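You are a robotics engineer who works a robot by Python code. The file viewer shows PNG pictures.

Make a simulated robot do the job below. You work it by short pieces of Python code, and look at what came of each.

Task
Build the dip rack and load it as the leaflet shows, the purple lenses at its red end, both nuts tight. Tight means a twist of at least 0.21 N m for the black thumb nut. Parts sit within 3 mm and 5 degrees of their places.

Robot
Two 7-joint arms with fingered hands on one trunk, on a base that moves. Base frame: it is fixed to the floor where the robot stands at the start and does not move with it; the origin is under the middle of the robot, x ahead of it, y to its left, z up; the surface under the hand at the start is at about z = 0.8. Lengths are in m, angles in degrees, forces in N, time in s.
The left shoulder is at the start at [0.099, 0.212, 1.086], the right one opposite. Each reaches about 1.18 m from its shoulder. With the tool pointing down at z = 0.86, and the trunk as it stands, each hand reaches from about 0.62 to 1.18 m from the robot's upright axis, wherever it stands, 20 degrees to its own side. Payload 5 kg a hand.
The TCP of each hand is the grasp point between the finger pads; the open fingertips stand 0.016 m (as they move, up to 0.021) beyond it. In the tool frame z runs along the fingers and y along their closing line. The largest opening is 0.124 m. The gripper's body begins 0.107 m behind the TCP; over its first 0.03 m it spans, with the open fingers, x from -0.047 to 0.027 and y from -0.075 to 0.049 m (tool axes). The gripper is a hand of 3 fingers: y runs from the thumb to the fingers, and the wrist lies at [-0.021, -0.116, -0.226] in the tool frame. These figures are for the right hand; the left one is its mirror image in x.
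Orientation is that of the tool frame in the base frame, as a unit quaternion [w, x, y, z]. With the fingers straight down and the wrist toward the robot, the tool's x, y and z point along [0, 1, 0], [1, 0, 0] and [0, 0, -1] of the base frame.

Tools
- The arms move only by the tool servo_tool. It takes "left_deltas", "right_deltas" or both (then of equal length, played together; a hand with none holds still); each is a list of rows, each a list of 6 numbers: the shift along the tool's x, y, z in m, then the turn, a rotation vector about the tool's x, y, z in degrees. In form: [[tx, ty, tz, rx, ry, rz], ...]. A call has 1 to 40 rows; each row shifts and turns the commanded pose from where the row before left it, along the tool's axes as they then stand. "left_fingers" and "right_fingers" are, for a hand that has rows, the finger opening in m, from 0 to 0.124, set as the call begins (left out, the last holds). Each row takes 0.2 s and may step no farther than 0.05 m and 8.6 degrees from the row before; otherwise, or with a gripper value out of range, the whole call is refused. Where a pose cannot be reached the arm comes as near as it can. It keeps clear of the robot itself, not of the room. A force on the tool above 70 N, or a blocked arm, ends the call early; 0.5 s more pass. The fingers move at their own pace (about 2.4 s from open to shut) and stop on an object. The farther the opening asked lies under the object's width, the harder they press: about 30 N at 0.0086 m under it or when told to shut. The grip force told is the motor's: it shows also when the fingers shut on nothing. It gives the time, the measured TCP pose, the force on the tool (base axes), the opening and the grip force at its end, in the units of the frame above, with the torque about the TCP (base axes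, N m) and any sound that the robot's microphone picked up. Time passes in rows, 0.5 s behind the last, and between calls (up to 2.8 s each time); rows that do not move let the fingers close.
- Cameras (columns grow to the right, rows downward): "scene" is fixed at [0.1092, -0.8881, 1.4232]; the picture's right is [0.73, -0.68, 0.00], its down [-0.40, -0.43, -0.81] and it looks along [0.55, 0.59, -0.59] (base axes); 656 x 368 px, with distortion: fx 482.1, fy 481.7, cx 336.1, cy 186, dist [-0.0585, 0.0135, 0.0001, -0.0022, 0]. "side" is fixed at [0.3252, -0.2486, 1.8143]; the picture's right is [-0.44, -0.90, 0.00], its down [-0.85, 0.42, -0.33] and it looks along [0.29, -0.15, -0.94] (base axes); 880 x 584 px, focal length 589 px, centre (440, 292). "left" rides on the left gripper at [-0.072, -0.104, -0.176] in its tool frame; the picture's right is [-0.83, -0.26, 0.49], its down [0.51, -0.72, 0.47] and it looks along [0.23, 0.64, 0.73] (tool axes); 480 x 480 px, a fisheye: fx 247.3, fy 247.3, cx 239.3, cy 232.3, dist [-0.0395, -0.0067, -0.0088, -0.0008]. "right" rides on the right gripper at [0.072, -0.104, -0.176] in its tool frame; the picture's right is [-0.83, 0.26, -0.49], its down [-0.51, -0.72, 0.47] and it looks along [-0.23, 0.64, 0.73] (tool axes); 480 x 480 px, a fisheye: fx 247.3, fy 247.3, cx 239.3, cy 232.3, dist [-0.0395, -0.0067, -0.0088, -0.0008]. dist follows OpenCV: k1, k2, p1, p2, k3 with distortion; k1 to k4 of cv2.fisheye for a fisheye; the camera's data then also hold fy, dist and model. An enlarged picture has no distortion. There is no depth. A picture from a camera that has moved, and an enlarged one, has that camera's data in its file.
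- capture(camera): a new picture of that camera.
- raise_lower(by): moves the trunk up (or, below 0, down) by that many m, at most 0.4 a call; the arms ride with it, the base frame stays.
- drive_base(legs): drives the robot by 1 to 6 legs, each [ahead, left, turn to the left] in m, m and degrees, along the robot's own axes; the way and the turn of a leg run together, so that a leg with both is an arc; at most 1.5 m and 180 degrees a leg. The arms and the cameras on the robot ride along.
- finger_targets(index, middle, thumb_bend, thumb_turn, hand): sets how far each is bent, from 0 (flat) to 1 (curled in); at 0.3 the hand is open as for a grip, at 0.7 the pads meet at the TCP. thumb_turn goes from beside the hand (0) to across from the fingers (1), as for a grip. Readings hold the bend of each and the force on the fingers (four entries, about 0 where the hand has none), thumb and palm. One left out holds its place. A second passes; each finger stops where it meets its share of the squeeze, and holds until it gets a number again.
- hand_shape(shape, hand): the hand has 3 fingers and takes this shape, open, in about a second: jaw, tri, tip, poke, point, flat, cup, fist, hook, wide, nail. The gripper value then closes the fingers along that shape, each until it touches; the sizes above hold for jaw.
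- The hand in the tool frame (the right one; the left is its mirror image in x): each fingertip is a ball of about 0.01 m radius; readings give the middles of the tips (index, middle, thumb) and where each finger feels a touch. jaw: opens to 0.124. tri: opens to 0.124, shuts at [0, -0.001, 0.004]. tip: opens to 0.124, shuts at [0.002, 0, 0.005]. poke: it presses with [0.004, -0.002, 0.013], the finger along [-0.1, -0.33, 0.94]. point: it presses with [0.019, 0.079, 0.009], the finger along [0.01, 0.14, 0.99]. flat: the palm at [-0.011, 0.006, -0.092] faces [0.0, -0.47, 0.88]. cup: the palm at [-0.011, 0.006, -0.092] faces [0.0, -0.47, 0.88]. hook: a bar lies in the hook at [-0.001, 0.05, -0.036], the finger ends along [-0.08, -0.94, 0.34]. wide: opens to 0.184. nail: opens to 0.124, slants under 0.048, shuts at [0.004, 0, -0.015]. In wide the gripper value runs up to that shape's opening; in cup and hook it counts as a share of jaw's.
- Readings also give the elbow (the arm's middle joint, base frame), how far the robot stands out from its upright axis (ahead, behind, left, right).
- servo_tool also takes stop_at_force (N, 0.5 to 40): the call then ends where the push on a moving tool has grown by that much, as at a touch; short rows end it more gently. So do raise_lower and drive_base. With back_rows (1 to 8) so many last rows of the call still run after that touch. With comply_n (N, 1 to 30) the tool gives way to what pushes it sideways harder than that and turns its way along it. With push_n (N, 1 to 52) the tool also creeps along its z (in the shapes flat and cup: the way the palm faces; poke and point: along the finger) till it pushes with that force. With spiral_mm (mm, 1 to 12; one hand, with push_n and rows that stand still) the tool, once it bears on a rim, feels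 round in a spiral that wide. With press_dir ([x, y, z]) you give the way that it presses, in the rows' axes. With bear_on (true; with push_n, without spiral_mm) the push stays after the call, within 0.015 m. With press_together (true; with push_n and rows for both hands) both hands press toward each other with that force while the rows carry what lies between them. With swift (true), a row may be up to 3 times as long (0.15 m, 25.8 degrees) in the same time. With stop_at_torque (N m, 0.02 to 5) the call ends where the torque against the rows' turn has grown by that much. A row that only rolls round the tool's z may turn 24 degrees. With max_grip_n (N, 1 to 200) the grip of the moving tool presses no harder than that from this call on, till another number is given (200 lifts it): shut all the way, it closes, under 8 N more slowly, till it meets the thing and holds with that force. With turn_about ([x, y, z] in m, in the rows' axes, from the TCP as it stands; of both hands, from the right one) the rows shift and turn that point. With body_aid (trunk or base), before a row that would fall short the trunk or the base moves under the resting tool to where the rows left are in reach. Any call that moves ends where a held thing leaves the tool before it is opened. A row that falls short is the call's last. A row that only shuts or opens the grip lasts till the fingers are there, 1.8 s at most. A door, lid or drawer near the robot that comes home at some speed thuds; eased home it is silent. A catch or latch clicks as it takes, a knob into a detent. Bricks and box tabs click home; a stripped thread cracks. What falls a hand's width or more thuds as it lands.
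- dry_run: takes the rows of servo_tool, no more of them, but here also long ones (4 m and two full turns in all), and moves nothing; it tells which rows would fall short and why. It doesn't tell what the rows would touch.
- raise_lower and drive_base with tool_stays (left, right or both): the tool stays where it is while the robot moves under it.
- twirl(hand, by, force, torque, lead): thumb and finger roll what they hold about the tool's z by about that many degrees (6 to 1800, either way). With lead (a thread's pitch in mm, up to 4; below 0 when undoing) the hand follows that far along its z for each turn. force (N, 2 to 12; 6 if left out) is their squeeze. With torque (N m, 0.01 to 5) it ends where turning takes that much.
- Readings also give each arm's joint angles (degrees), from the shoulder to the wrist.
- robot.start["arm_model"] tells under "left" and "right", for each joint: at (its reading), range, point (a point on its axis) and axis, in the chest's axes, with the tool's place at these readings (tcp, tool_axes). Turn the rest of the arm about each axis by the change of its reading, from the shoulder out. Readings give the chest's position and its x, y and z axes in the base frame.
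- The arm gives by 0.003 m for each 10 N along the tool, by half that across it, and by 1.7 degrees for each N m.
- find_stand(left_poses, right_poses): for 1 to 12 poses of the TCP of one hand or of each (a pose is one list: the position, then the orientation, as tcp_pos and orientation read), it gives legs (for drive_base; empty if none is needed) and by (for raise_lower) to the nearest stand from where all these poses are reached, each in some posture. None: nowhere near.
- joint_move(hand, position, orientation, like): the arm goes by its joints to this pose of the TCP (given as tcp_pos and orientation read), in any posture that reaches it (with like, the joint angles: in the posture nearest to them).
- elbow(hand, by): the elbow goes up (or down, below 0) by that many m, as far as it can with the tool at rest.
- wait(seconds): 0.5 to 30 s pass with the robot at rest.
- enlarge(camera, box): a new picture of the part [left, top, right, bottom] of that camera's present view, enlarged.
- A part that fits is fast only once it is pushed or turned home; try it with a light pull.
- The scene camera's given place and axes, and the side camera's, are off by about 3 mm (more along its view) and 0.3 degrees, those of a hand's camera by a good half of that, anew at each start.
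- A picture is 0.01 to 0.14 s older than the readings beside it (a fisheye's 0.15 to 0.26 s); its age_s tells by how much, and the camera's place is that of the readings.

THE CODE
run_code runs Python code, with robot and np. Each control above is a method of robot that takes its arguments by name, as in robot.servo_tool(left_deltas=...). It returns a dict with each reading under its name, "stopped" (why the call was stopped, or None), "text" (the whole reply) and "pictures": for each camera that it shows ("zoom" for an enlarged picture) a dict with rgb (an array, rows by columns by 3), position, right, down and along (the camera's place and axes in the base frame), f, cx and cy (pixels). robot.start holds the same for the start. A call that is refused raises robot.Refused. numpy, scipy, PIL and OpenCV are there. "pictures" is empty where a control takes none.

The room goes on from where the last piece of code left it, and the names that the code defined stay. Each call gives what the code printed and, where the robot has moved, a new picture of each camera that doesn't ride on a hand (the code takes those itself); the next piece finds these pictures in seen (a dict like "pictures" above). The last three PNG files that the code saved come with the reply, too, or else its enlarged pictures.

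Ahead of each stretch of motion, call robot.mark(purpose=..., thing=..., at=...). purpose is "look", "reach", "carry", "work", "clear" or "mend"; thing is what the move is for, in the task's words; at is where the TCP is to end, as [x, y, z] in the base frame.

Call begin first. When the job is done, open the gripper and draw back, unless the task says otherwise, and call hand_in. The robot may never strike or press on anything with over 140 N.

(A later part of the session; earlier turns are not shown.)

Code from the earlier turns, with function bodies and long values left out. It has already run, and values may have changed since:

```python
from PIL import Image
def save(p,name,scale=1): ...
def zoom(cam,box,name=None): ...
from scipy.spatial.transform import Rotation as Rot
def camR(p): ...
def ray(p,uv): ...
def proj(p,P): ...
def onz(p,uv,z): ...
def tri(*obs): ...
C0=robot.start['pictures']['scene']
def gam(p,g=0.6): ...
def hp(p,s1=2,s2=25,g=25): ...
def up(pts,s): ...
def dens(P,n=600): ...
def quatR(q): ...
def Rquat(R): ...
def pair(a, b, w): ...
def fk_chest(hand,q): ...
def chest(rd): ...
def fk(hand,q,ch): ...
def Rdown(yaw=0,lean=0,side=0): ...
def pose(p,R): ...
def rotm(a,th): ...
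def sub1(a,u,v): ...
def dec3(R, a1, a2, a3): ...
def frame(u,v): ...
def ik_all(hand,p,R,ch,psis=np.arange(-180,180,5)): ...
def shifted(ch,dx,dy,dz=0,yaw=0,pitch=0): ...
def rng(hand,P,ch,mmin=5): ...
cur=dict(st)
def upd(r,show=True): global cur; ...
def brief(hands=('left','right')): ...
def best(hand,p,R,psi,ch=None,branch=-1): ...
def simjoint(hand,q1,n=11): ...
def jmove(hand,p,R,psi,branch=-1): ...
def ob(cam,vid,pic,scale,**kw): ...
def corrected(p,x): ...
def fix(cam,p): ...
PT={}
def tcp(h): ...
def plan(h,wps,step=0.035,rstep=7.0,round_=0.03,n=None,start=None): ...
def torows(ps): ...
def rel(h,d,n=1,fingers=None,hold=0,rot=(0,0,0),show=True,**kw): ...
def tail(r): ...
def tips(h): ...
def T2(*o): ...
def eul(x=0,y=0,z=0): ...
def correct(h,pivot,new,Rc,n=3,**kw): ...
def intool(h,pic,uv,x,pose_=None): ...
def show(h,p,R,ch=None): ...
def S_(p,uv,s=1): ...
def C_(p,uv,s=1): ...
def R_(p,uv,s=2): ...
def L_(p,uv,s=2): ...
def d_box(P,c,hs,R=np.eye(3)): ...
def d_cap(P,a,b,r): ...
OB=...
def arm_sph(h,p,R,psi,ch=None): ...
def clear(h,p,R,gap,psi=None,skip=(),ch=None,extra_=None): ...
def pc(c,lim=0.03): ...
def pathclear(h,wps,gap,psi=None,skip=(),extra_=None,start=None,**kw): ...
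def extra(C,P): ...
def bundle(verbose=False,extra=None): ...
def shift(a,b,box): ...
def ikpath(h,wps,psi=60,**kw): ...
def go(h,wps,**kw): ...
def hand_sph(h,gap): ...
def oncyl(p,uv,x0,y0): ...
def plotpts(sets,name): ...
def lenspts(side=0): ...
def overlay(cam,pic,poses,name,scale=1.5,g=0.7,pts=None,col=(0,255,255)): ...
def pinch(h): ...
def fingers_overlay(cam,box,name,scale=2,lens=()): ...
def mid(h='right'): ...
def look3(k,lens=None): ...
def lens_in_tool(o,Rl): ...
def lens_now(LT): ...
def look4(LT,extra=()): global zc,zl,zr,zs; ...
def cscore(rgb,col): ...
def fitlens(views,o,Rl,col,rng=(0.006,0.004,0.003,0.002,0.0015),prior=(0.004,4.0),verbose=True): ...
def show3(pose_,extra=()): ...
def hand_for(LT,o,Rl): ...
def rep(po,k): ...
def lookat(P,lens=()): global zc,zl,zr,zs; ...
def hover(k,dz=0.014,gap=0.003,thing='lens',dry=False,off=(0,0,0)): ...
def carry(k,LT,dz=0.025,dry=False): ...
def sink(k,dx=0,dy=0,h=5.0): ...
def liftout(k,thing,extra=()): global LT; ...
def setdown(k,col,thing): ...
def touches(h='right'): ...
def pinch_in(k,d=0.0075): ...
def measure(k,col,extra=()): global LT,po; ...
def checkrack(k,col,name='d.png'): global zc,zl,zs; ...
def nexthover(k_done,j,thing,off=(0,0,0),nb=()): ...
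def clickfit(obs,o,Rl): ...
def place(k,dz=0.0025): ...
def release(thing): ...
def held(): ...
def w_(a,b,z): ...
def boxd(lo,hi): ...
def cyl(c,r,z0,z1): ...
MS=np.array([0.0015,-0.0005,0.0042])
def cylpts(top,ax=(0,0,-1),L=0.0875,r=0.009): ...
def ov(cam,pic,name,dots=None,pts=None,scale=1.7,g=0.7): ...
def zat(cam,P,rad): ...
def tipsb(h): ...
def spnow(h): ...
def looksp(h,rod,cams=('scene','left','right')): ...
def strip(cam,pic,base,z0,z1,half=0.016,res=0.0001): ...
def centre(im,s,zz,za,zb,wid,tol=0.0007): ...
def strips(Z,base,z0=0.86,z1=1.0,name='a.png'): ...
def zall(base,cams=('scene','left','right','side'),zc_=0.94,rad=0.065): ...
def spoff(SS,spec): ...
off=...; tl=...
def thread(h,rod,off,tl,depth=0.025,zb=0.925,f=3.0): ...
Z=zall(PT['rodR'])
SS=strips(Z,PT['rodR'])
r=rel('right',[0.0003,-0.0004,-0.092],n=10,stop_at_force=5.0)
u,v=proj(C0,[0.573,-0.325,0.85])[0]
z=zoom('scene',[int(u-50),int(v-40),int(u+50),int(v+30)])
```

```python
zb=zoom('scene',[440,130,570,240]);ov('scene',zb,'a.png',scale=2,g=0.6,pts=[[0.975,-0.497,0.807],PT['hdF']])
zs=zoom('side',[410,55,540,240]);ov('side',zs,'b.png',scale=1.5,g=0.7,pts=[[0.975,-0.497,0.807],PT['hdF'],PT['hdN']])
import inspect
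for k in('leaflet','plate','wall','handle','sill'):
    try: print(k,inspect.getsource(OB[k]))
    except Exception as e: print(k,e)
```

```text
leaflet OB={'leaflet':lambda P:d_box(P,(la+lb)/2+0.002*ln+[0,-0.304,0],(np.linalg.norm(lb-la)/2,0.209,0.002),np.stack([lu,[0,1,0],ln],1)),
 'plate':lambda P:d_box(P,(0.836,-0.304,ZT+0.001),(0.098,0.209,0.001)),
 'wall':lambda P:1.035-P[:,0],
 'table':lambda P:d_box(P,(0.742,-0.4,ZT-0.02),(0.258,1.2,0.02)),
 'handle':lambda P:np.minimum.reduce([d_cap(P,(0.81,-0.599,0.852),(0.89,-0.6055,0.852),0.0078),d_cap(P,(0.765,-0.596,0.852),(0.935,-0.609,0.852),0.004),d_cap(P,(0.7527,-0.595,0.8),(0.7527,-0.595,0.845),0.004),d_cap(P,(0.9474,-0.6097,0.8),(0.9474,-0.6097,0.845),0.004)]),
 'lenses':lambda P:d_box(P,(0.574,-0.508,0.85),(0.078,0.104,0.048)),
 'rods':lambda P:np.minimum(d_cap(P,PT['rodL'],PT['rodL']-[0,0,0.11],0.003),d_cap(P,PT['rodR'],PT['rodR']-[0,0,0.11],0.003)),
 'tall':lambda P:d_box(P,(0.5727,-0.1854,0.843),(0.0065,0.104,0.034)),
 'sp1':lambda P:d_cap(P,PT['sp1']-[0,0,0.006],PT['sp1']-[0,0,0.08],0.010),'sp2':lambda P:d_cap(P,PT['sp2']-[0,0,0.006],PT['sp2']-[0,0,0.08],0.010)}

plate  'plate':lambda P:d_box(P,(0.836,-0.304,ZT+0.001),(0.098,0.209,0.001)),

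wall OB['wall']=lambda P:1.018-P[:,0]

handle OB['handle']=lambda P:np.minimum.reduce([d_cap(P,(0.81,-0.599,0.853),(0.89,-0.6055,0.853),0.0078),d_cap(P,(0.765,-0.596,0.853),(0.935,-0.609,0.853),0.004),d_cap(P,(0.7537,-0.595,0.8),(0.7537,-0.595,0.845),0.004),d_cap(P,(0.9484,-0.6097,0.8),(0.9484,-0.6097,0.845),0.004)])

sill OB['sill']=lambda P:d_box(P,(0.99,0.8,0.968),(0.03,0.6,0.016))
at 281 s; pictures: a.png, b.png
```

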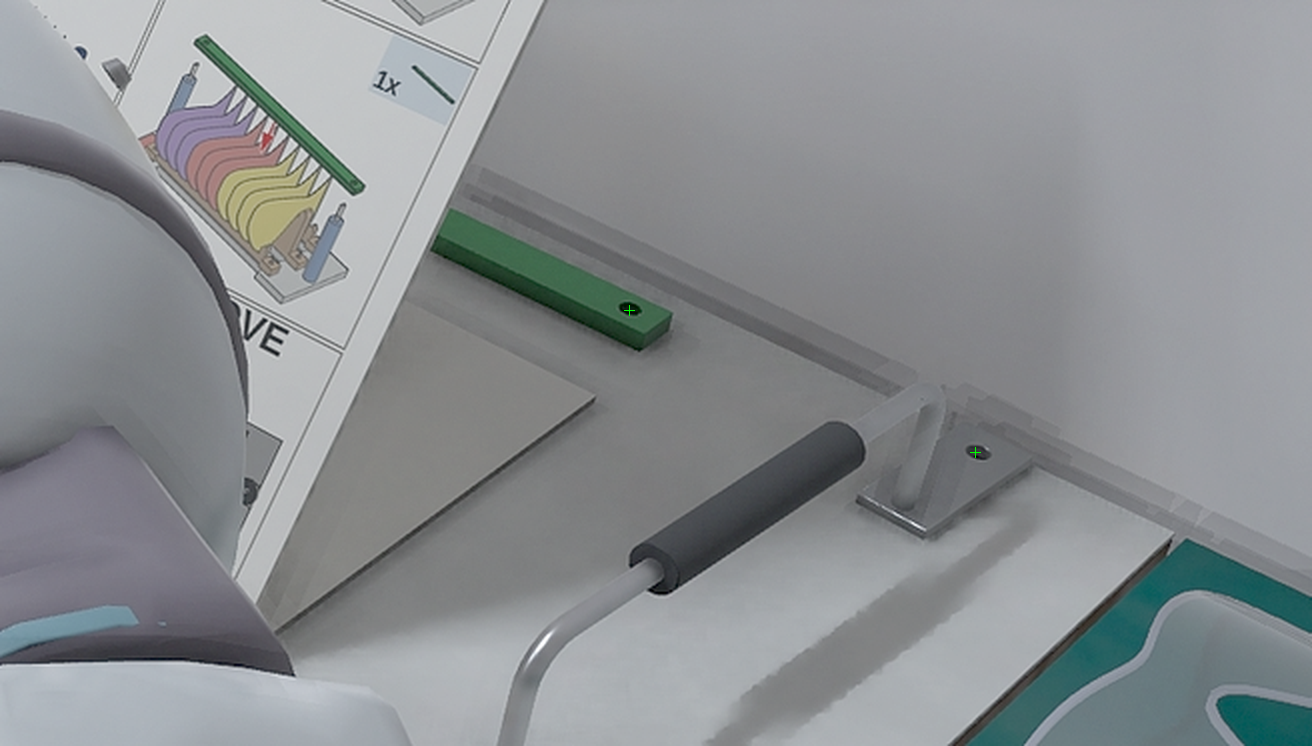

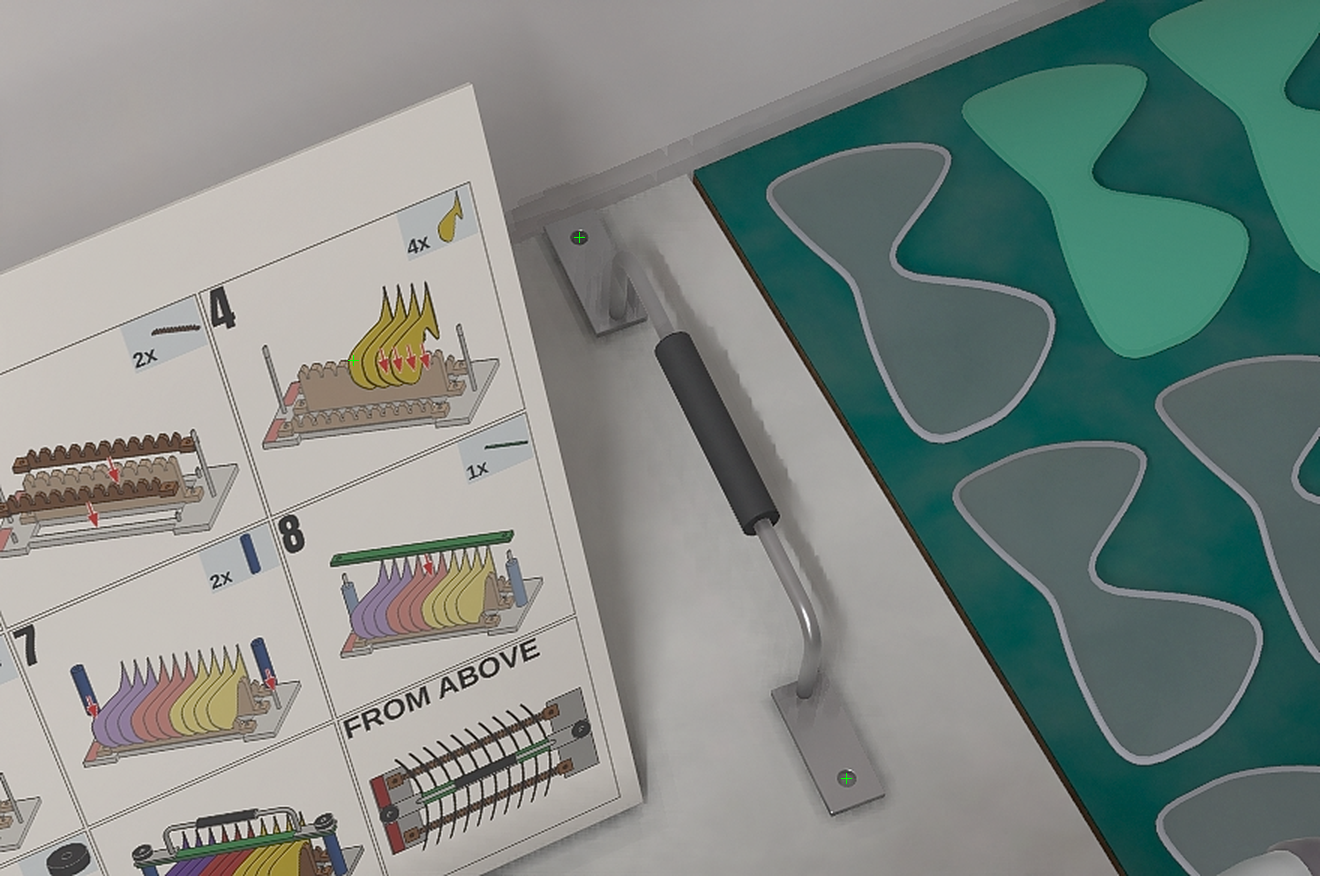

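```python
del OB['sp2']
OB['spR']=cyl(PT['rodR'],0.009,0.81,0.898)
MSL=MS*[-1,1,1]
for yaw in(-50,-60,-70):
    R=Rdown(yaw,3);p=np.array([*PT['sp1'][:2],0.879])-R@MSL
    print(yaw,'pick',pc(clear('left',p,R,0.03,80,skip=('sp1',))),best('left',p,R,80)[1:3])
    p=np.array([*PT['rodL'][:2],0.889])-R@MSL
    b=best('left',p,R,80);p2=p+[0,0,0.135];b2=best('left',p2,R,80)
    print(yaw,'place',pc(clear('left',p,R,0.028,80,skip=('rods',))),b and b[1:3],b2 and b2[2])
print(cur['left_joint angles'],cur['left_elbow'],cur['right_elbow'])
show('left',*tcp('left'));show('right',*tcp('right'))
```

```text
-50 pick  (array([ 86.0644,  55.5991, -69.4144, 108.2078,  73.2303, -50.4301,  -0.8395]), np.float64(35.79220846691044))
-50 place tall 11(index0.0), lenses 13(index1.0) (array([ 75.3782,  64.0098, -60.9449, 124.3747,  66.8973, -52.479 ,   6.7908]), np.float64(19.625281674907058)) 16.796169103731415
-60 pick  (array([ 87.0859,  54.7535, -69.6904, 104.7687,  83.8393, -51.3968, -16.8858]), np.float64(39.231344091027154))
-60 place tall 8(index0.0), lenses 11(index1.0) (array([ 76.7274,  63.4457, -61.3922, 121.2702,  77.456 , -52.3624,  -8.8208]), np.float64(22.729756910954052)) 19.972943432108707
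-70 pick lenses 27(index0.0) (array([ 88.4246,  53.4395, -70.3447, 101.0723,  93.2315, -54.3495, -31.7602]), np.float64(42.92770300610448))
-70 place tall 7(index0.0), lenses 10(index0.8) (array([ 78.7221,  62.4197, -62.5811, 117.9894,  87.1983, -54.2489, -23.5668]), np.float64(26.010601593791023)) 23.31761355794248
[105.9, 54.0, -82.2, 82.9, 124.0, -73.4, -73.1] [0.3452, 0.3643, 1.1999] [0.282, -0.8203, 1.1166]
left [0.716 0.048 0.968]
   psi 30 [  71.   29.  -13.   83.   82. -111.  -65.] m 4 elbow [0.36 0.22 0.97]
   psi 45 [  75.   38.  -27.   83.   93. -100.  -64.] m 15 elbow [0.35 0.28 1.02]
   psi 60 [ 82.  46. -43.  83. 103. -90. -66.] m 25 elbow [0.34 0.32 1.08]
   psi 75 [ 94.  52. -64.  83. 115. -80. -69.] m 35 elbow [0.34 0.35 1.14]
   psi 90 [109.  54. -88.  83. 127. -71. -75.] m 37 elbow [0.35 0.36 1.21]
   psi 105 [ 125.   53. -112.   83.  141.  -64.  -82.] m 23 elbow [0.35 0.36 1.29]
   psi 105 [-55. 127.  68.  83. 141. -64. -82.] m 11 elbow [0.35 0.36 1.29]
   psi 120 [ 138.   47. -133.   83.  157.  -59.  -92.] m 7 elbow [0.37 0.33 1.35]
   psi 120 [-42. 133.  47.  83. 157. -59. -92.] m 7 elbow [0.37 0.33 1.35]
right [ 0.573 -0.328  0.893]
   psi 0 [  41.    0.    2.  125.   34. -109.  -33.] m 6 elbow [ 0.2  -0.43  0.8 ]
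   psi 15 [  42.   13.   -6.  125.   43. -101.  -22.] m 14 elbow [ 0.2  -0.53  0.81]
   psi 30 [ 44.  26. -15. 125.  50. -91. -12.] m 19 elbow [ 0.21 -0.63  0.85]
   psi 45 [ 49.  38. -25. 125.  55. -80.  -4.] m 19 elbow [ 0.22 -0.71  0.91]
   psi 60 [ 59.  49. -40. 125.  59. -69.   4.] m 19 elbow [ 0.24 -0.77  0.98]
   psi 75 [ 75.  57. -60. 125.  62. -57.  11.] m 19 elbow [ 0.27 -0.81  1.07]
   psi 90 [ 99.  61. -89. 125.  62. -44.  20.] m 19 elbow [ 0.3  -0.83  1.17]
   psi 105 [ 123.   58. -118.  125.   60.  -32.   30.] m 19 elbow [ 0.33 -0.81  1.27]
   psi 105 [-57. 122.  62. 125.  60. -32.  30.] m 9 elbow [ 0.33 -0.81  1.27]
   psi 120 [ 140.   50. -139.  125.   50.  -21.   48.] m 8 elbow [ 0.35 -0.78  1.36]
   psi 120 [-40. 131.  41. 125.  50. -21.  48.] m 16 elbow [ 0.35 -0.78  1.36]
   psi 135 [-30. 141.  26. 125.  18. -13.  88.] m 6 elbow [ 0.38 -0.72  1.43]
at 281 s; pictures: none, as the robot has not moved
```

```python
RSL=Rdown(-55,3)
gl=np.array([*PT['sp1'][:2],0.8795])-RSL@MSL
pl,Rl_=tcp('left');p,R=tcp('right')
wl=[(gl+[0,0,0.06],RSL),(gl+[0,0,0.003],RSL)]
RDg=Rdown(55,18)
wr=[(p+[0,0,0.07],R),(np.array([0.70,-0.57,0.965]),Rdown(55,10)),(np.array([0.91,-0.585,0.925]),RDg)]
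pathclear('left',wl,0.03,80,round_=0.02);pathclear('right',wr,0.028,80,round_=0.04,skip=('rods',))
for y,l in((55,18),(45,20),(65,15),(75,15)):
    Rq=Rdown(y,l);print(y,l,pc(clear('right',np.array([0.975,-0.497,0.822]),Rq,0.0,80,skip=('table',)),0.05),best('right',np.array([0.975,-0.497,0.822]),Rq,80)[1:3])
def go2(wl,wr,fl=None,fr=None,step=0.03,rstep=7.0,rl=0.02,rr=0.04,hold=0,dry=False,**kw):
    a=plan('left',wl,step,rstep,rl);b=plan('right',wr,step,rstep,rr);n=max(len(a),len(b))-1
    A=torows(plan('left',wl,step,rstep,rl,n))+[[0.]*6]*hold;B=torows(plan('right',wr,step,rstep,rr,n))+[[0.]*6]*hold
    if dry: print(n,robot.dry_run(left_deltas=A,right_deltas=B)['text']);return
    k=dict(left_deltas=A,right_deltas=B)
    if fl is not None: k['left_fingers']=fl
    if fr is not None: k['right_fingers']=fr
    r=robot.servo_tool(**k,**kw);upd(r,False);brief();tail(r)
    for h,w in(('left',wl),('right',wr)):
        e=np.linalg.norm(tcp(h)[0]-np.array(w[-1][0]))
        if e>0.005: raise RuntimeError('%s fell short by %.4f'%(h,e))
    return r
go2(wl,wr,step=0.035,dry=True)
```

```text
sp1 6(thumb0.0@19), lenses 32(thumb0.0@20)
spR 2(index0.0@0), tall 13(index0.0@0), lenses 18(index1.0@0), leaflet 30(index2.0@41)
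55 18 wall 3(middle2.0), plate 27(thumb0.2), handle 44(thumb2.8), leaflet 50(cam2.0) (array([ 96.6254,  26.5638, -74.5282,  25.8178, 132.783 , -55.2193, -81.3309]), np.float64(23.817838866411307))
45 20 wall 2(middle2.0), plate 25(thumb0.5), leaflet 28(cam2.0), handle 47(thumb3.0) (array([ 92.9909,  33.9917, -73.0885,  42.7838, 126.3915, -40.1766, -66.921 ]), np.float64(37.60845502663079))
Traceback (most recent call last):
  File "code156", line 9, in <module>
    Rq=Rdown(y,l);print(y,l,pc(clear('right',np.array([0.975,-0.497,0.822]),Rq,0.0,80,skip=('table',)),0.05),best('right',np.array([0.975,-0.497,0.822]),Rq,80)[1:3])
                                                                                                             ~~~~~~~~~~~~~~~~~~~~~~~~~~~~~~~~~~~~~~~~~~~~~~~~~~^^^^^
TypeError: 'NoneType' object is not subscriptable
at 281 s; pictures: none, as the robot has not moved
```

```python
print(cur['stands out'],cur['trunk travel left (down, up)'])
def tiltR(yaw,tx,ty=0): return eul(ty,0,0)@eul(0,-tx,0)@Rdown(yaw,0)
print('check',tiltR(0,20)[:,2],tiltR(0,0,20)[:,2])
for yaw in(20,35,50,65):
  for tx in(20,28,35):
    for ty in(0,12):
        Rq=tiltR(yaw,tx,ty);p=np.array([0.975,-0.497,0.8185])-Rq@np.array([0.004,-0.002,0.003]);b=best('right',p,Rq,75)
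        print(yaw,tx,ty,pc(clear('right',p,Rq,0.0,75,skip=('table','plate')),0.04),None if b is None else (b[1].round(0),round(b[2])))
```

```text
[0.838, 0.26, 0.66, 0.689] [-0.444, 0.12]
check [ 0.342   0.     -0.9397] [ 0.      0.342  -0.9397]
20 20 0 leaflet -14(cam0.2), wall 1(middle2.0) (array([ 86.,  39., -67.,  65.,  52., -28.,  11.]), 62)
20 20 12 leaflet -4(cam0.8), wall 1(middle2.0) (array([ 85.,  39., -65.,  62.,  73., -22.,  -1.]), 60)
20 28 0 leaflet -9(cam0.2), wall 10(middle2.0) (array([ 83.,  40., -66.,  69.,  37., -21.,  23.]), 63)
20 28 12 leaflet -1(cam0.8), wall 10(middle2.0), holder 36(arm2), handle 39(palm3.2) (array([ 81.,  41., -64.,  66.,  56., -14.,  13.]), 64)
20 35 0 leaflet -8(cam0.2), wall 17(middle2.0), holder 27(arm2) (array([ 80.,  41., -65.,  70.,  15., -16.,  41.]), 64)
20 35 12 leaflet -4(cam0.5), holder 15(arm2), wall 17(middle2.0), handle 19(palm4.0) (array([ 79.,  41., -64.,  68.,  19.,  -8.,  47.]), 64)
35 20 0 leaflet -5(cam0.8), wall 2(middle2.0) (array([ 88.,  38., -67.,  60.,  79., -29., -26.]), 58)
35 20 12 wall 2(middle2.0), leaflet 5(cam2.0) (array([ 87.,  38., -66.,  56., 104., -27., -43.]), 54)
35 28 0 leaflet -1(cam0.8), wall 10(middle2.0) (array([ 85.,  40., -66.,  64.,  72., -21., -23.]), 62)
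35 28 12 leaflet 4(cam2.0), wall 10(middle2.0) (array([ 83.,  40., -64.,  60., 104., -17., -47.]), 58)
35 35 0 leaflet -1(cam0.8), wall 18(middle2.0), holder 38(arm2) (array([ 82.,  41., -65.,  67.,  65., -13., -19.]), 64)
35 35 12 leaflet -0(cam2.0), wall 18(middle2.0), handle 22(palm3.5), holder 23(arm2) (array([ 80.,  41., -63.,  63., 113.,  -9., -58.]), 51)
50 20 0 wall 6(middle2.0), leaflet 7(cam2.0) (array([ 91.,  35., -68.,  53.,  98., -36., -57.]), 51)
50 20 12 wall 6(middle2.0), leaflet 28(cam2.0) (array([ 89.,  35., -67.,  47., 120., -37., -71.]), 44)
50 28 0 leaflet 8(cam2.0), wall 14(middle2.0) (array([ 87.,  38., -66.,  59.,  97., -28., -59.]), 57)
50 28 12 wall 14(middle2.0), leaflet 23(cam2.0), handle 38(thumb3.0) (array([ 86.,  38., -65.,  54., 124., -28., -77.]), 40)
50 35 0 leaflet 7(cam2.0), wall 22(middle2.0) (array([ 84.,  40., -65.,  62.,  99., -20., -65.]), 60)
50 35 12 leaflet 18(cam2.0), wall 22(middle2.0), handle 31(palm3.0), holder 38(arm2) (array([ 83.,  40., -64.,  58., 131., -21., -88.]), 33)
65 20 0 wall 13(middle2.0), leaflet 30(cam2.0) (array([ 94.,  32., -69.,  44., 109., -47., -79.]), 42)
65 20 12 wall 13(middle2.0) (array([ 93.,  31., -68.,  36., 127., -50., -91.]), 34)
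65 28 0 wall 21(middle2.0), leaflet 30(palm2.2) (array([ 90.,  36., -67.,  52., 108., -38., -82.]), 50)
65 28 12 wall 21(middle2.0), handle 36(cam2.0) (array([ 89.,  35., -66.,  46., 129., -41., -95.]), 35)
65 35 0 leaflet 24(palm2.2), wall 27(index0.0), handle 38(cam2.0) (array([ 87.,  38., -66.,  57., 110., -31., -87.]), 54)
65 35 12 handle 17(cam2.0), wall 27(index0.0) (array([  86.,   37.,  -65.,   51.,  133.,  -34., -102.]), 31)
at 281 s; pictures: none, as the robot has not moved
```

```python
RDg=tiltR(62,26,12)
p,R=tcp('right')
wr=[(p+[0,0,0.07],R),(np.array([0.70,-0.57,0.965]),tiltR(56,10,5)),(np.array([0.92,-0.565,0.905]),RDg)]
pathclear('right',wr,0.028,80,round_=0.04,skip=('rods',))
go2(wl,wr,step=0.035,dry=True)
robot.mark(purpose='clear',thing='blue spacer',at=(p+[0,0,0.07]).tolist())
r=robot.servo_tool(right_deltas=[[0.]*6]*2,right_fingers=0.028);upd(r,False);tail(r);tips('right')
assert max(cur['right_finger forces'])<0.5
```

```text
spR 2(index0.0@0), tall 13(index0.0@0), leaflet 14(index2.0@42), lenses 18(index1.0@0), handle 31(thumb0.0@48)
Traceback (most recent call last):
  File "code158", line 5, in <module>
    go2(wl,wr,step=0.035,dry=True)
    ^^^
NameError: name 'go2' is not defined
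at 281 s; pictures: none, as the robot has not moved
```

```python
def go2(wl,wr,fl=None,fr=None,step=0.03,rstep=7.0,rl=0.02,rr=0.04,hold=0,dry=False,**kw):
    a=plan('left',wl,step,rstep,rl);b=plan('right',wr,step,rstep,rr);n=max(len(a),len(b))-1
    A=torows(plan('left',wl,step,rstep,rl,n))+[[0.]*6]*hold;B=torows(plan('right',wr,step,rstep,rr,n))+[[0.]*6]*hold
    if dry: print(n,robot.dry_run(left_deltas=A,right_deltas=B)['text']);return
    k=dict(left_deltas=A,right_deltas=B)
    if fl is not None: k['left_fingers']=fl
    if fr is not None: k['right_fingers']=fr
    r=robot.servo_tool(**k,**kw);upd(r,False);brief();tail(r)
    for h,w in(('left',wl),('right',wr)):
        e=np.linalg.norm(tcp(h)[0]-np.array(w[-1][0]))
        if e>0.005: raise RuntimeError('%s fell short by %.4f'%(h,e))
    return r
wr=[(p+[0,0,0.075],R),(np.array([0.69,-0.605,0.965]),tiltR(56,10,8)),(np.array([0.92,-0.585,0.915]),RDg)]
pathclear('right',wr,0.028,80,round_=0.04,skip=('rods',))
go2(wl,wr,step=0.035,dry=True)
robot.mark(purpose='clear',thing='blue spacer',at=(p+[0,0,0.07]).tolist())
r=robot.servo_tool(right_deltas=[[0.]*6]*2,right_fingers=0.028);upd(r,False);tail(r);tips('right')
assert max(cur['right_finger forces'])<0.5
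```

```text
spR 2(index0.0@0), tall 13(index0.0@0), lenses 18(index1.0@0), handle 35(thumb0.0@51), leaflet 39(index2.0@46)
20 every row is in reach
left fingertips at the last pose, as now bent (base frame): [[0.691, -0.068, 0.883], [0.689, -0.039, 0.944], [0.671, -0.038, 0.883]]
right fingertips at the last pose, as now bent (base frame): [[0.928, -0.568, 0.916], [0.899, -0.606, 0.98], [0.916, -0.595, 0.906]]
   >> ['left_mean force: [-0.13, 0.15, 0.18]', 'right_mean force: [-0.32, 0.12, 0.66]']
right tips tool [[0.0023, 0.0239, 0.0054], [-0.0134, -0.0052, -0.0567], [0.0009, -0.025, 0.0025]] 
   base [[0.5874, -0.3072, 0.8885], [0.5797, -0.3428, 0.9486], [0.5583, -0.3465, 0.8884]] forces [0.1, 0.0, 0.0, 0.1, 0.0, 0.0]
at 283 s; pictures: scene, side
```

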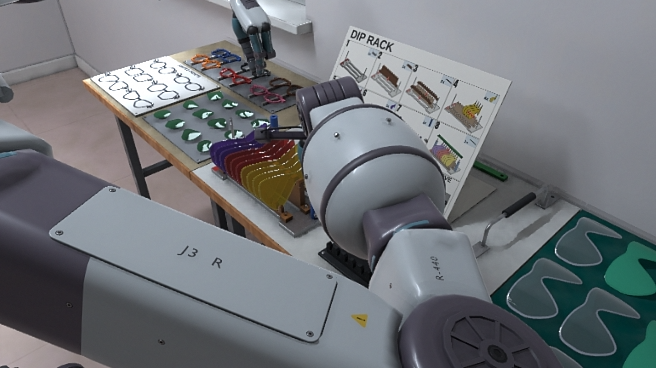

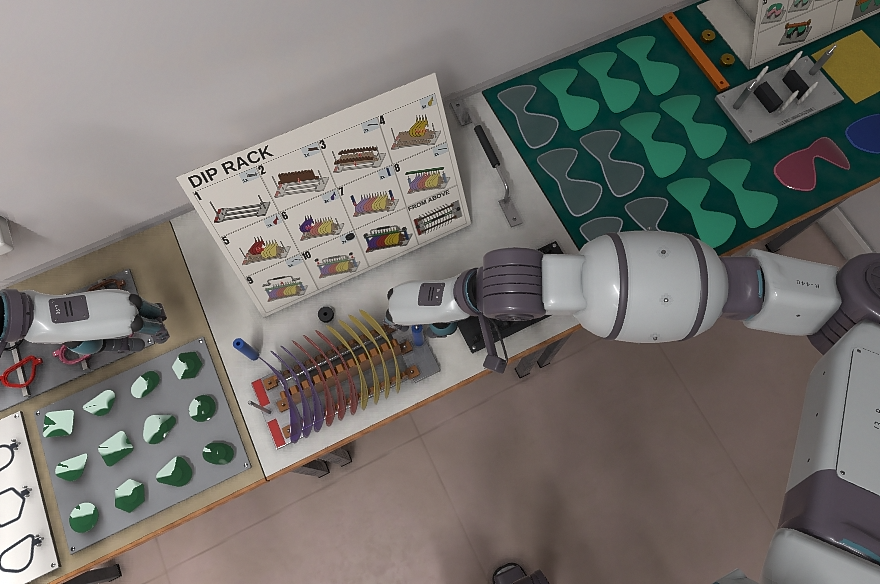

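```python
robot.mark(purpose='reach',thing='blue spacer',at=gl.tolist())
go2(wl,wr,fl=0.030,step=0.033,hold=2);tips('left')
T=tipsb('left')[[0,2]];print('mid-sp',((T.mean(0)-PT['sp1'])*1000).round(1))
for cam,n in(('left','a.png'),('scene','b.png')):
    ov(cam,zat(cam,PT['sp1'],0.05),n,cylpts(PT['sp1']),T)
Rc=robot.capture(camera='right')['pictures']['right'];Image.fromarray(gam(Rc,0.7)).resize((960,960)).save('c.png')
```

```text
t 288.3 stopped: None | base [-0.0308, -0.2179, 0.3] chest [0.0206, -0.2167, 1.2597] 26.2
left [0.6829, -0.0525, 0.8879] [0.025, 0.953, 0.302, 0.009] F [-0.1, 0.4, -0.1] M [0.03, 0.02, 0.01] gap 0.0306 grip 0.1 tip
    q [106.2, 56.7, -95.1, 106.5, 84.8, -38.9, -6.3] elbow [0.325, 0.3767, 1.199]
right [0.9178, -0.5854, 0.9158] [0.196, 0.256, 0.934, 0.153] F [0.0, -0.6, 0.5] M [-0.01, 0.04, 0.02] gap 0.0289 grip 0.0 tip
    q [85.6, 47.8, -55.8, 61.5, 117.8, -46.2, -79.5] elbow [0.3456, -0.7608, 1.0944]
   >> ['left_mean force: [0.3, 0.14, 0.05]', 'right_mean force: [0.14, -0.21, -0.25]']
left tips tool [[-0.0012, 0.0253, 0.0046], [0.0129, -0.0041, -0.0571], [0.0016, -0.0257, 0.0027]] 
   base [[0.6966, -0.074, 0.8846], [0.6892, -0.0393, 0.9447], [0.6695, -0.0307, 0.8838]] forces [0.0, 0.0, 0.0, 0.0, 0.0, 0.0]
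mid-sp [ 2.3  1.5 -3.7]
at 288 s; pictures: scene, side, a.png, b.png, c.png
```

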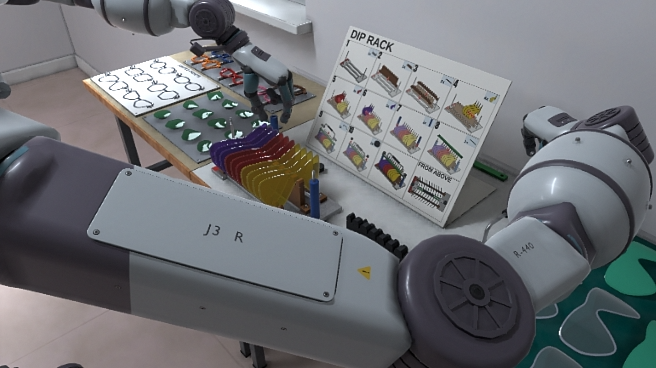

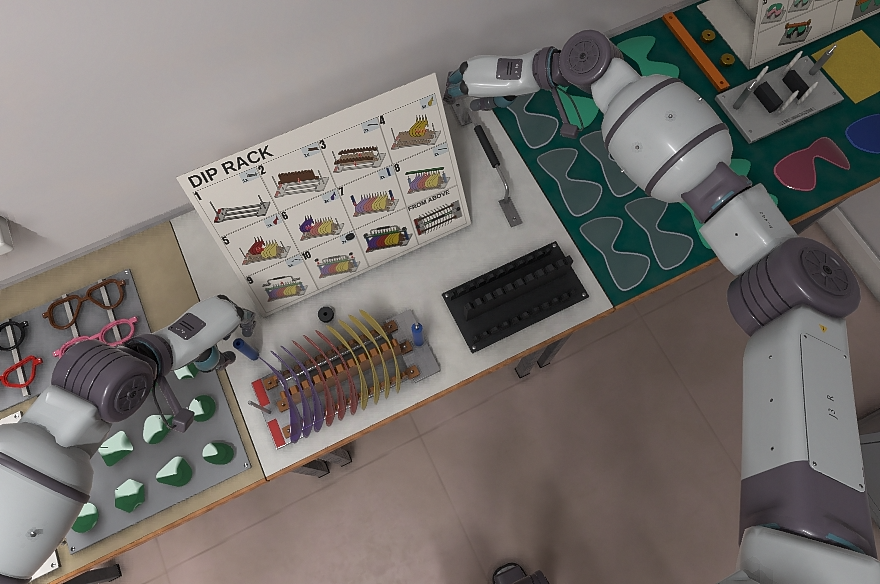

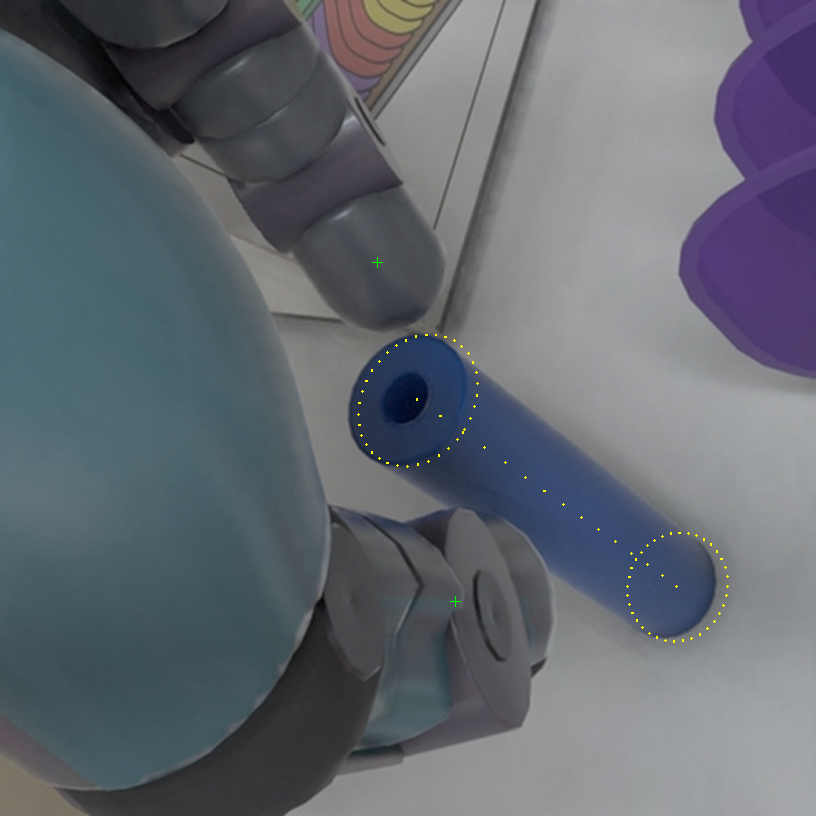

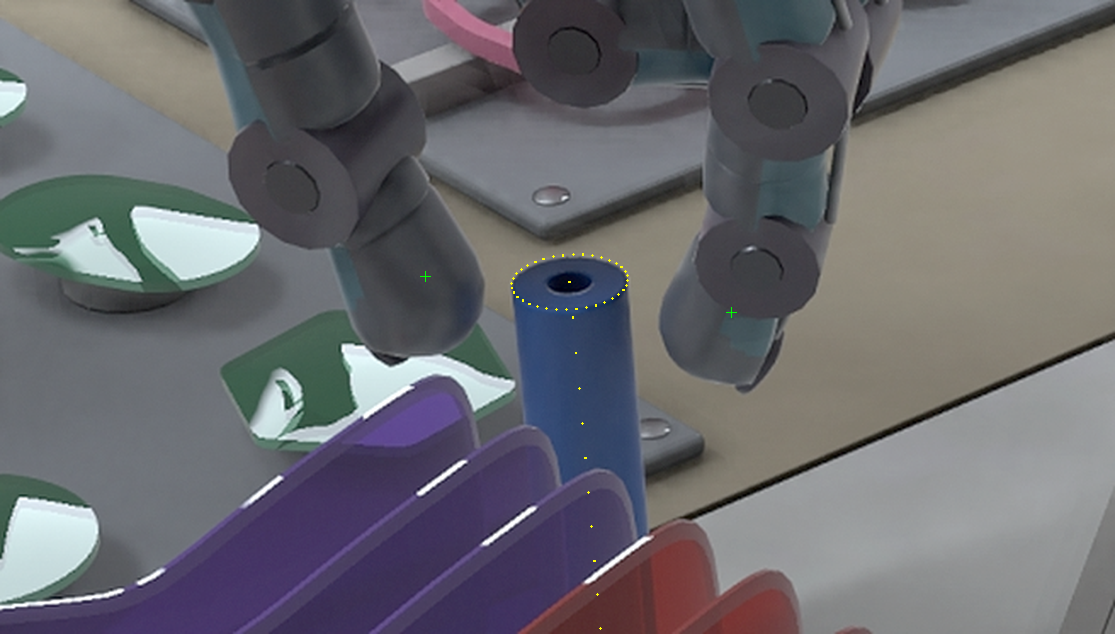

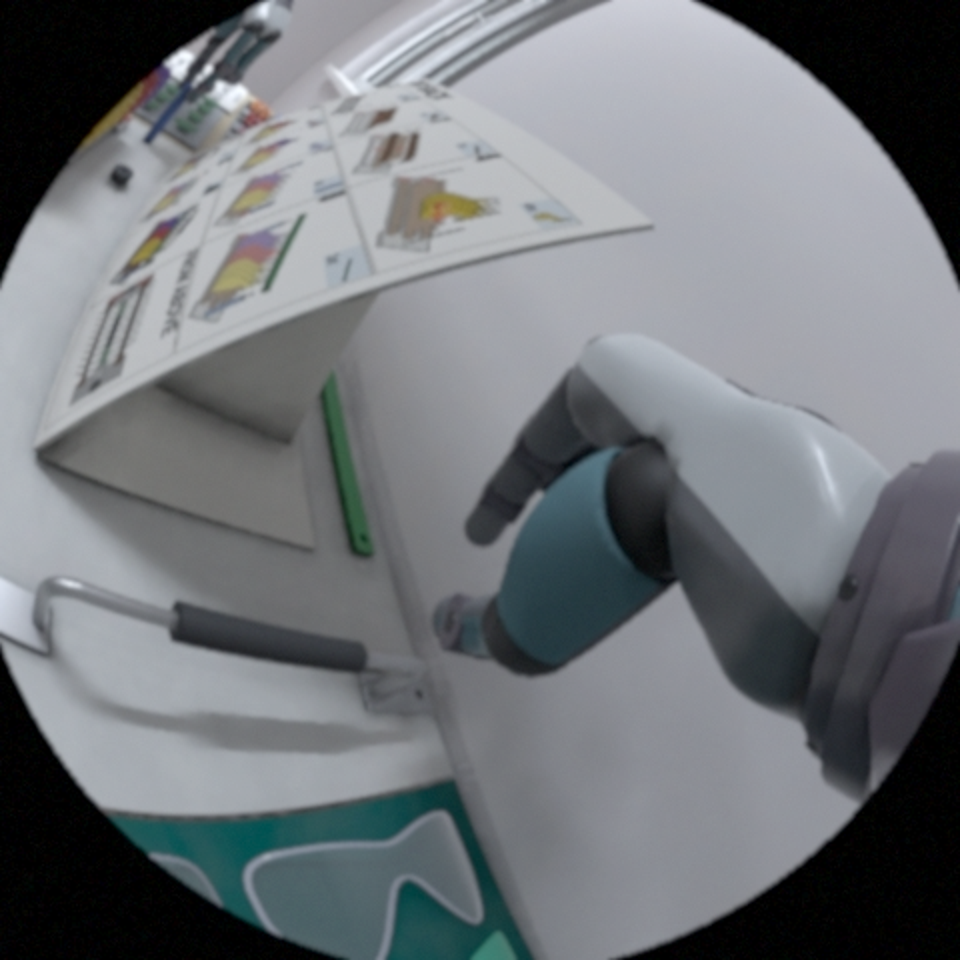

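```python
p,R=tcp('left')
r=robot.servo_tool(left_deltas=torows([(p,R),(p+[-0.0008,-0.0009,-0.004],R)])+[[0.]*6]);upd(r,False)
r=robot.servo_tool(left_deltas=[[0.]*6]*2,left_fingers=0.0,max_grip_n=10);upd(r,False);brief(['left']);tail(r);tips('left')
p,R=tcp('left');T=np.array(cur['left_fingertips'])[[0,2]].mean(0);ST=np.array([T[0],T[1],(R.T@(PT['sp1']-p))[2]]);SA=R.T@np.array([0,0,-1.]);print('top in tool',ST*1000,R.T@(PT['sp1']-p)*1000)
assert cur['left_finger_gap']>0.011
top=np.array([*PT['rodL'][:2],0.9205+0.0875+0.005]);g=top-RSL@ST
robot.mark(purpose='carry',thing='blue spacer',at=(g-[0,0,0.115]).tolist())
wp=[(np.array([p[0],p[1],g[2]+0.012]),R),(g+[0,0,0.012],RSL),(g,RSL)]
go('left',wp,step=0.03,round_=0.03,dry=True)
go('left',wp,step=0.03,round_=0.03,hold=2);tips('left')
Z=zall(PT['rodL'],('scene','left','side'));SS=strips(Z,PT['rodL'])
```

```text
t 290.7 stopped: None | base [-0.0308, -0.218, 0.3] chest [0.0206, -0.2166, 1.2597] 26.2
left [0.6823, -0.0542, 0.8827] [0.025, 0.953, 0.302, 0.009] F [-0.2, -0.3, 0.7] M [-0.04, 0.03, 0.0] gap 0.0162 grip 10.6 tip
    q [105.9, 56.5, -95.2, 106.3, 84.5, -38.6, -6.1] elbow [0.3264, 0.3745, 1.1948]
   >> ['left_mean force: [0.27, -0.06, 0.1]', 'left_touch: [[-0.0006, 0.0084, 0.0038], -, [-0.0013, -0.01, 0.0023]]', 'right_mean force: [0.04, 0.09, 0.2]']
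left tips tool [[-0.0026, 0.0137, 0.0056], [0.0136, -0.0039, -0.0659], [0.0004, -0.0187, 0.0033]] 
   base [[0.6882, -0.0671, 0.8778], [0.689, -0.0404, 0.9483], [0.672, -0.0388, 0.8784]] forces [7.3, 0.0, 0.1, 0.1, 7.2, 0.1]
top in tool [-1.1    -2.5    -5.2819] [-1.0667 -0.8171 -5.2819]
11 every row is in reach
left fingertips at the last pose, as now bent (base frame): [[0.581, -0.059, 1.004], [0.581, -0.032, 1.074], [0.565, -0.031, 1.004]]
t 293.6 stopped: None | base [-0.0308, -0.218, 0.3] chest [0.0203, -0.2166, 1.2598] 26.2
left [0.5756, -0.0463, 1.0074] [0.025, 0.953, 0.302, 0.009] F [-0.1, -0.5, -0.4] M [-0.02, -0.02, -0.03] gap 0.0162 grip 10.0 tip
    q [114.2, 67.6, -91.1, 125.5, 85.1, -48.2, 4.0] elbow [0.2532, 0.4257, 1.2433]
   >> ['left_mean force: [-0.2, 0.15, -0.33]', 'left_touch: [[-0.0011, 0.0089, 0.0042], -, [-0.0022, -0.0094, 0.0028]]', 'right_mean force: [-0.18, -0.01, -0.06]']
left tips tool [[-0.0026, 0.0137, 0.0056], [0.0126, -0.003, -0.0697], [0.0004, -0.0187, 0.0033]] 
   base [[0.5815, -0.0592, 1.0025], [0.5819, -0.0337, 1.0769], [0.5653, -0.0309, 1.0031]] forces [7.2, 0.0, 0.0, 0.1, 7.2, 0.1]
at 294 s; pictures: scene, side, a.png
```

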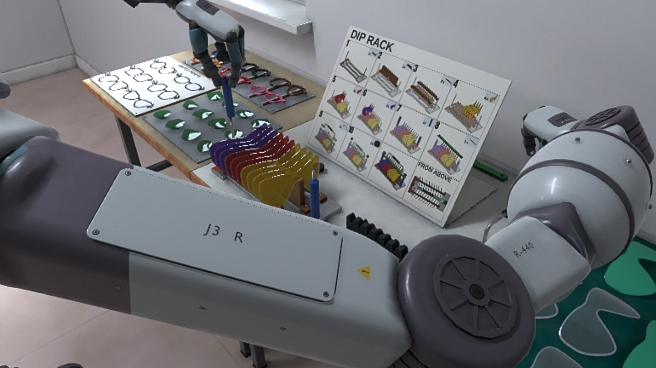

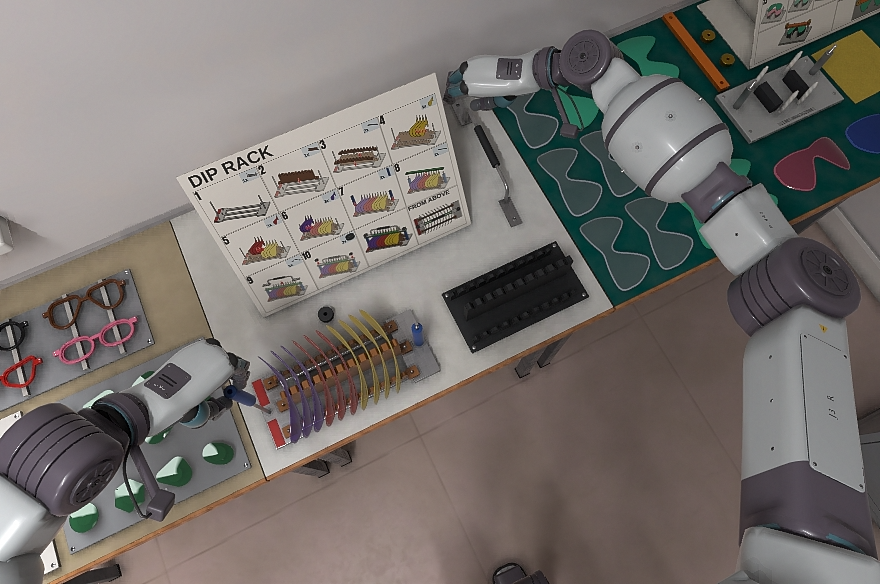

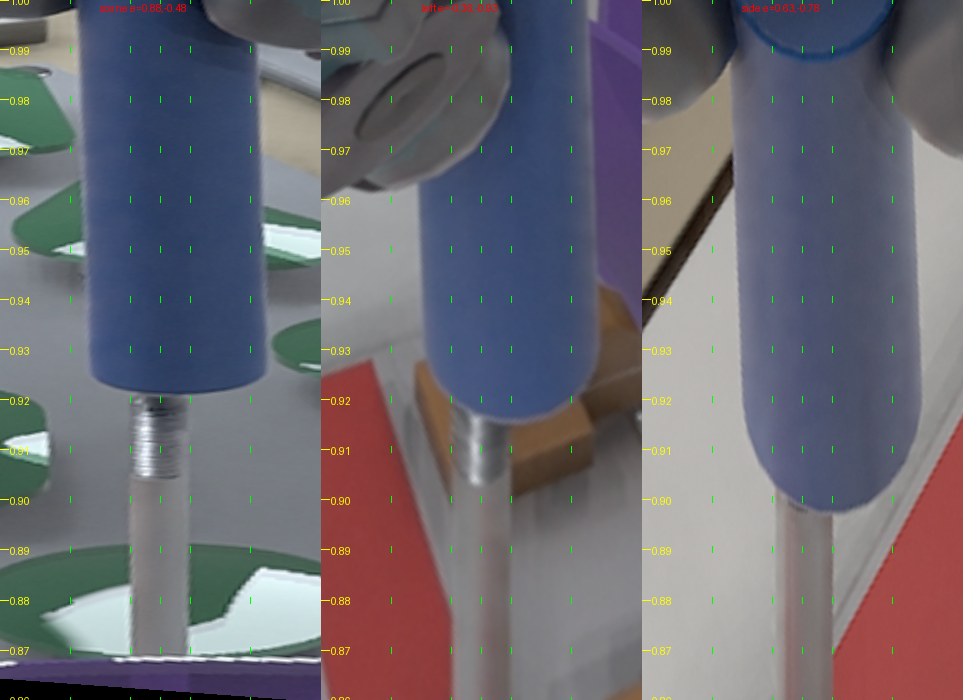

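```python
off,tl=spoff(SS,{'scene':((0.875,0.90),(0.927,0.937),(0.975,0.99)),'left':((0.865,0.895),(0.931,0.937),(0.954,0.96)),'side':((0.872,0.893),(0.925,0.933),(0.962,0.972))})
def thread(h,rod,off,tl,depth=0.025,zb=0.925,f=3.0):
    p,R=tcp(h);Rc=Rot.from_rotvec([tl[1],-tl[0],0]).as_matrix();piv=np.array([rod[0]+off[0],rod[1]+off[1],zb]);new=np.array([rod[0],rod[1],zb])
    p1=new+Rc@(p-piv);R1=Rc@R
    ps=[(p,R),(p1,R1)]+[(p1-[0,0,z],R1) for z in(0.001,0.004,0.008,0.012,0.018,depth)]
    r=robot.servo_tool(**{h+'_deltas':torows(ps)},stop_at_force=f);upd(r,False);brief([h]);tail(r);return r
assert np.linalg.norm(off)<0.005 and np.linalg.norm(tl)<0.04
r=thread('left',PT['rodL'],off,tl);tips('left')
Z=zall(PT['rodL'],('scene','left','side'));SS=strips(Z,PT['rodL'])
```

```text
scene [ 0.88 -0.48] rod [0.05 5.5 ] sp [ 1.7 17.6] [ 0.85 17.7 ] off 1.77 tilt deg -0.96
left [-0.36 -0.93] rod [-0.   5.8] sp [ 3.1 17.6] [ 2.65 17.7 ] off 3.28 tilt deg -1.12
side [ 0.63 -0.78] rod [0.2 5.6] sp [ 2.8 18. ] [ 2.1 18. ] off 2.67 tilt deg -1.06
bottom off mm [ 0.03 -3.49] res [-0.06 -0.03  0.07] tilt (top toward) deg [-0.29  1.27]
t 295.5 stopped: None | base [-0.0308, -0.2179, 0.3] chest [0.0206, -0.2166, 1.2598] 26.2
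left [0.5767, -0.0452, 0.9816] [0.015, 0.953, 0.302, 0.009] F [0.1, 0.6, -1.0] M [-0.01, 0.02, 0.0] gap 0.0162 grip 10.2 tip
    q [112.2, 67.0, -91.8, 124.9, 82.6, -47.6, 4.1] elbow [0.2563, 0.4211, 1.2322]
   >> ['left_touch: [[-0.0016, 0.0084, 0.004], -, [-0.0023, -0.0101, 0.0028]]']
left tips tool [[-0.0026, 0.0137, 0.0056], [0.0126, -0.003, -0.0697], [0.0004, -0.0187, 0.0033]] 
   base [[0.5826, -0.058, 0.9764], [0.5834, -0.0339, 1.0513], [0.5664, -0.0298, 0.9777]] forces [7.2, 0.0, 0.1, 0.0, 7.2, 0.0]
at 296 s; pictures: scene, side, a.png
```

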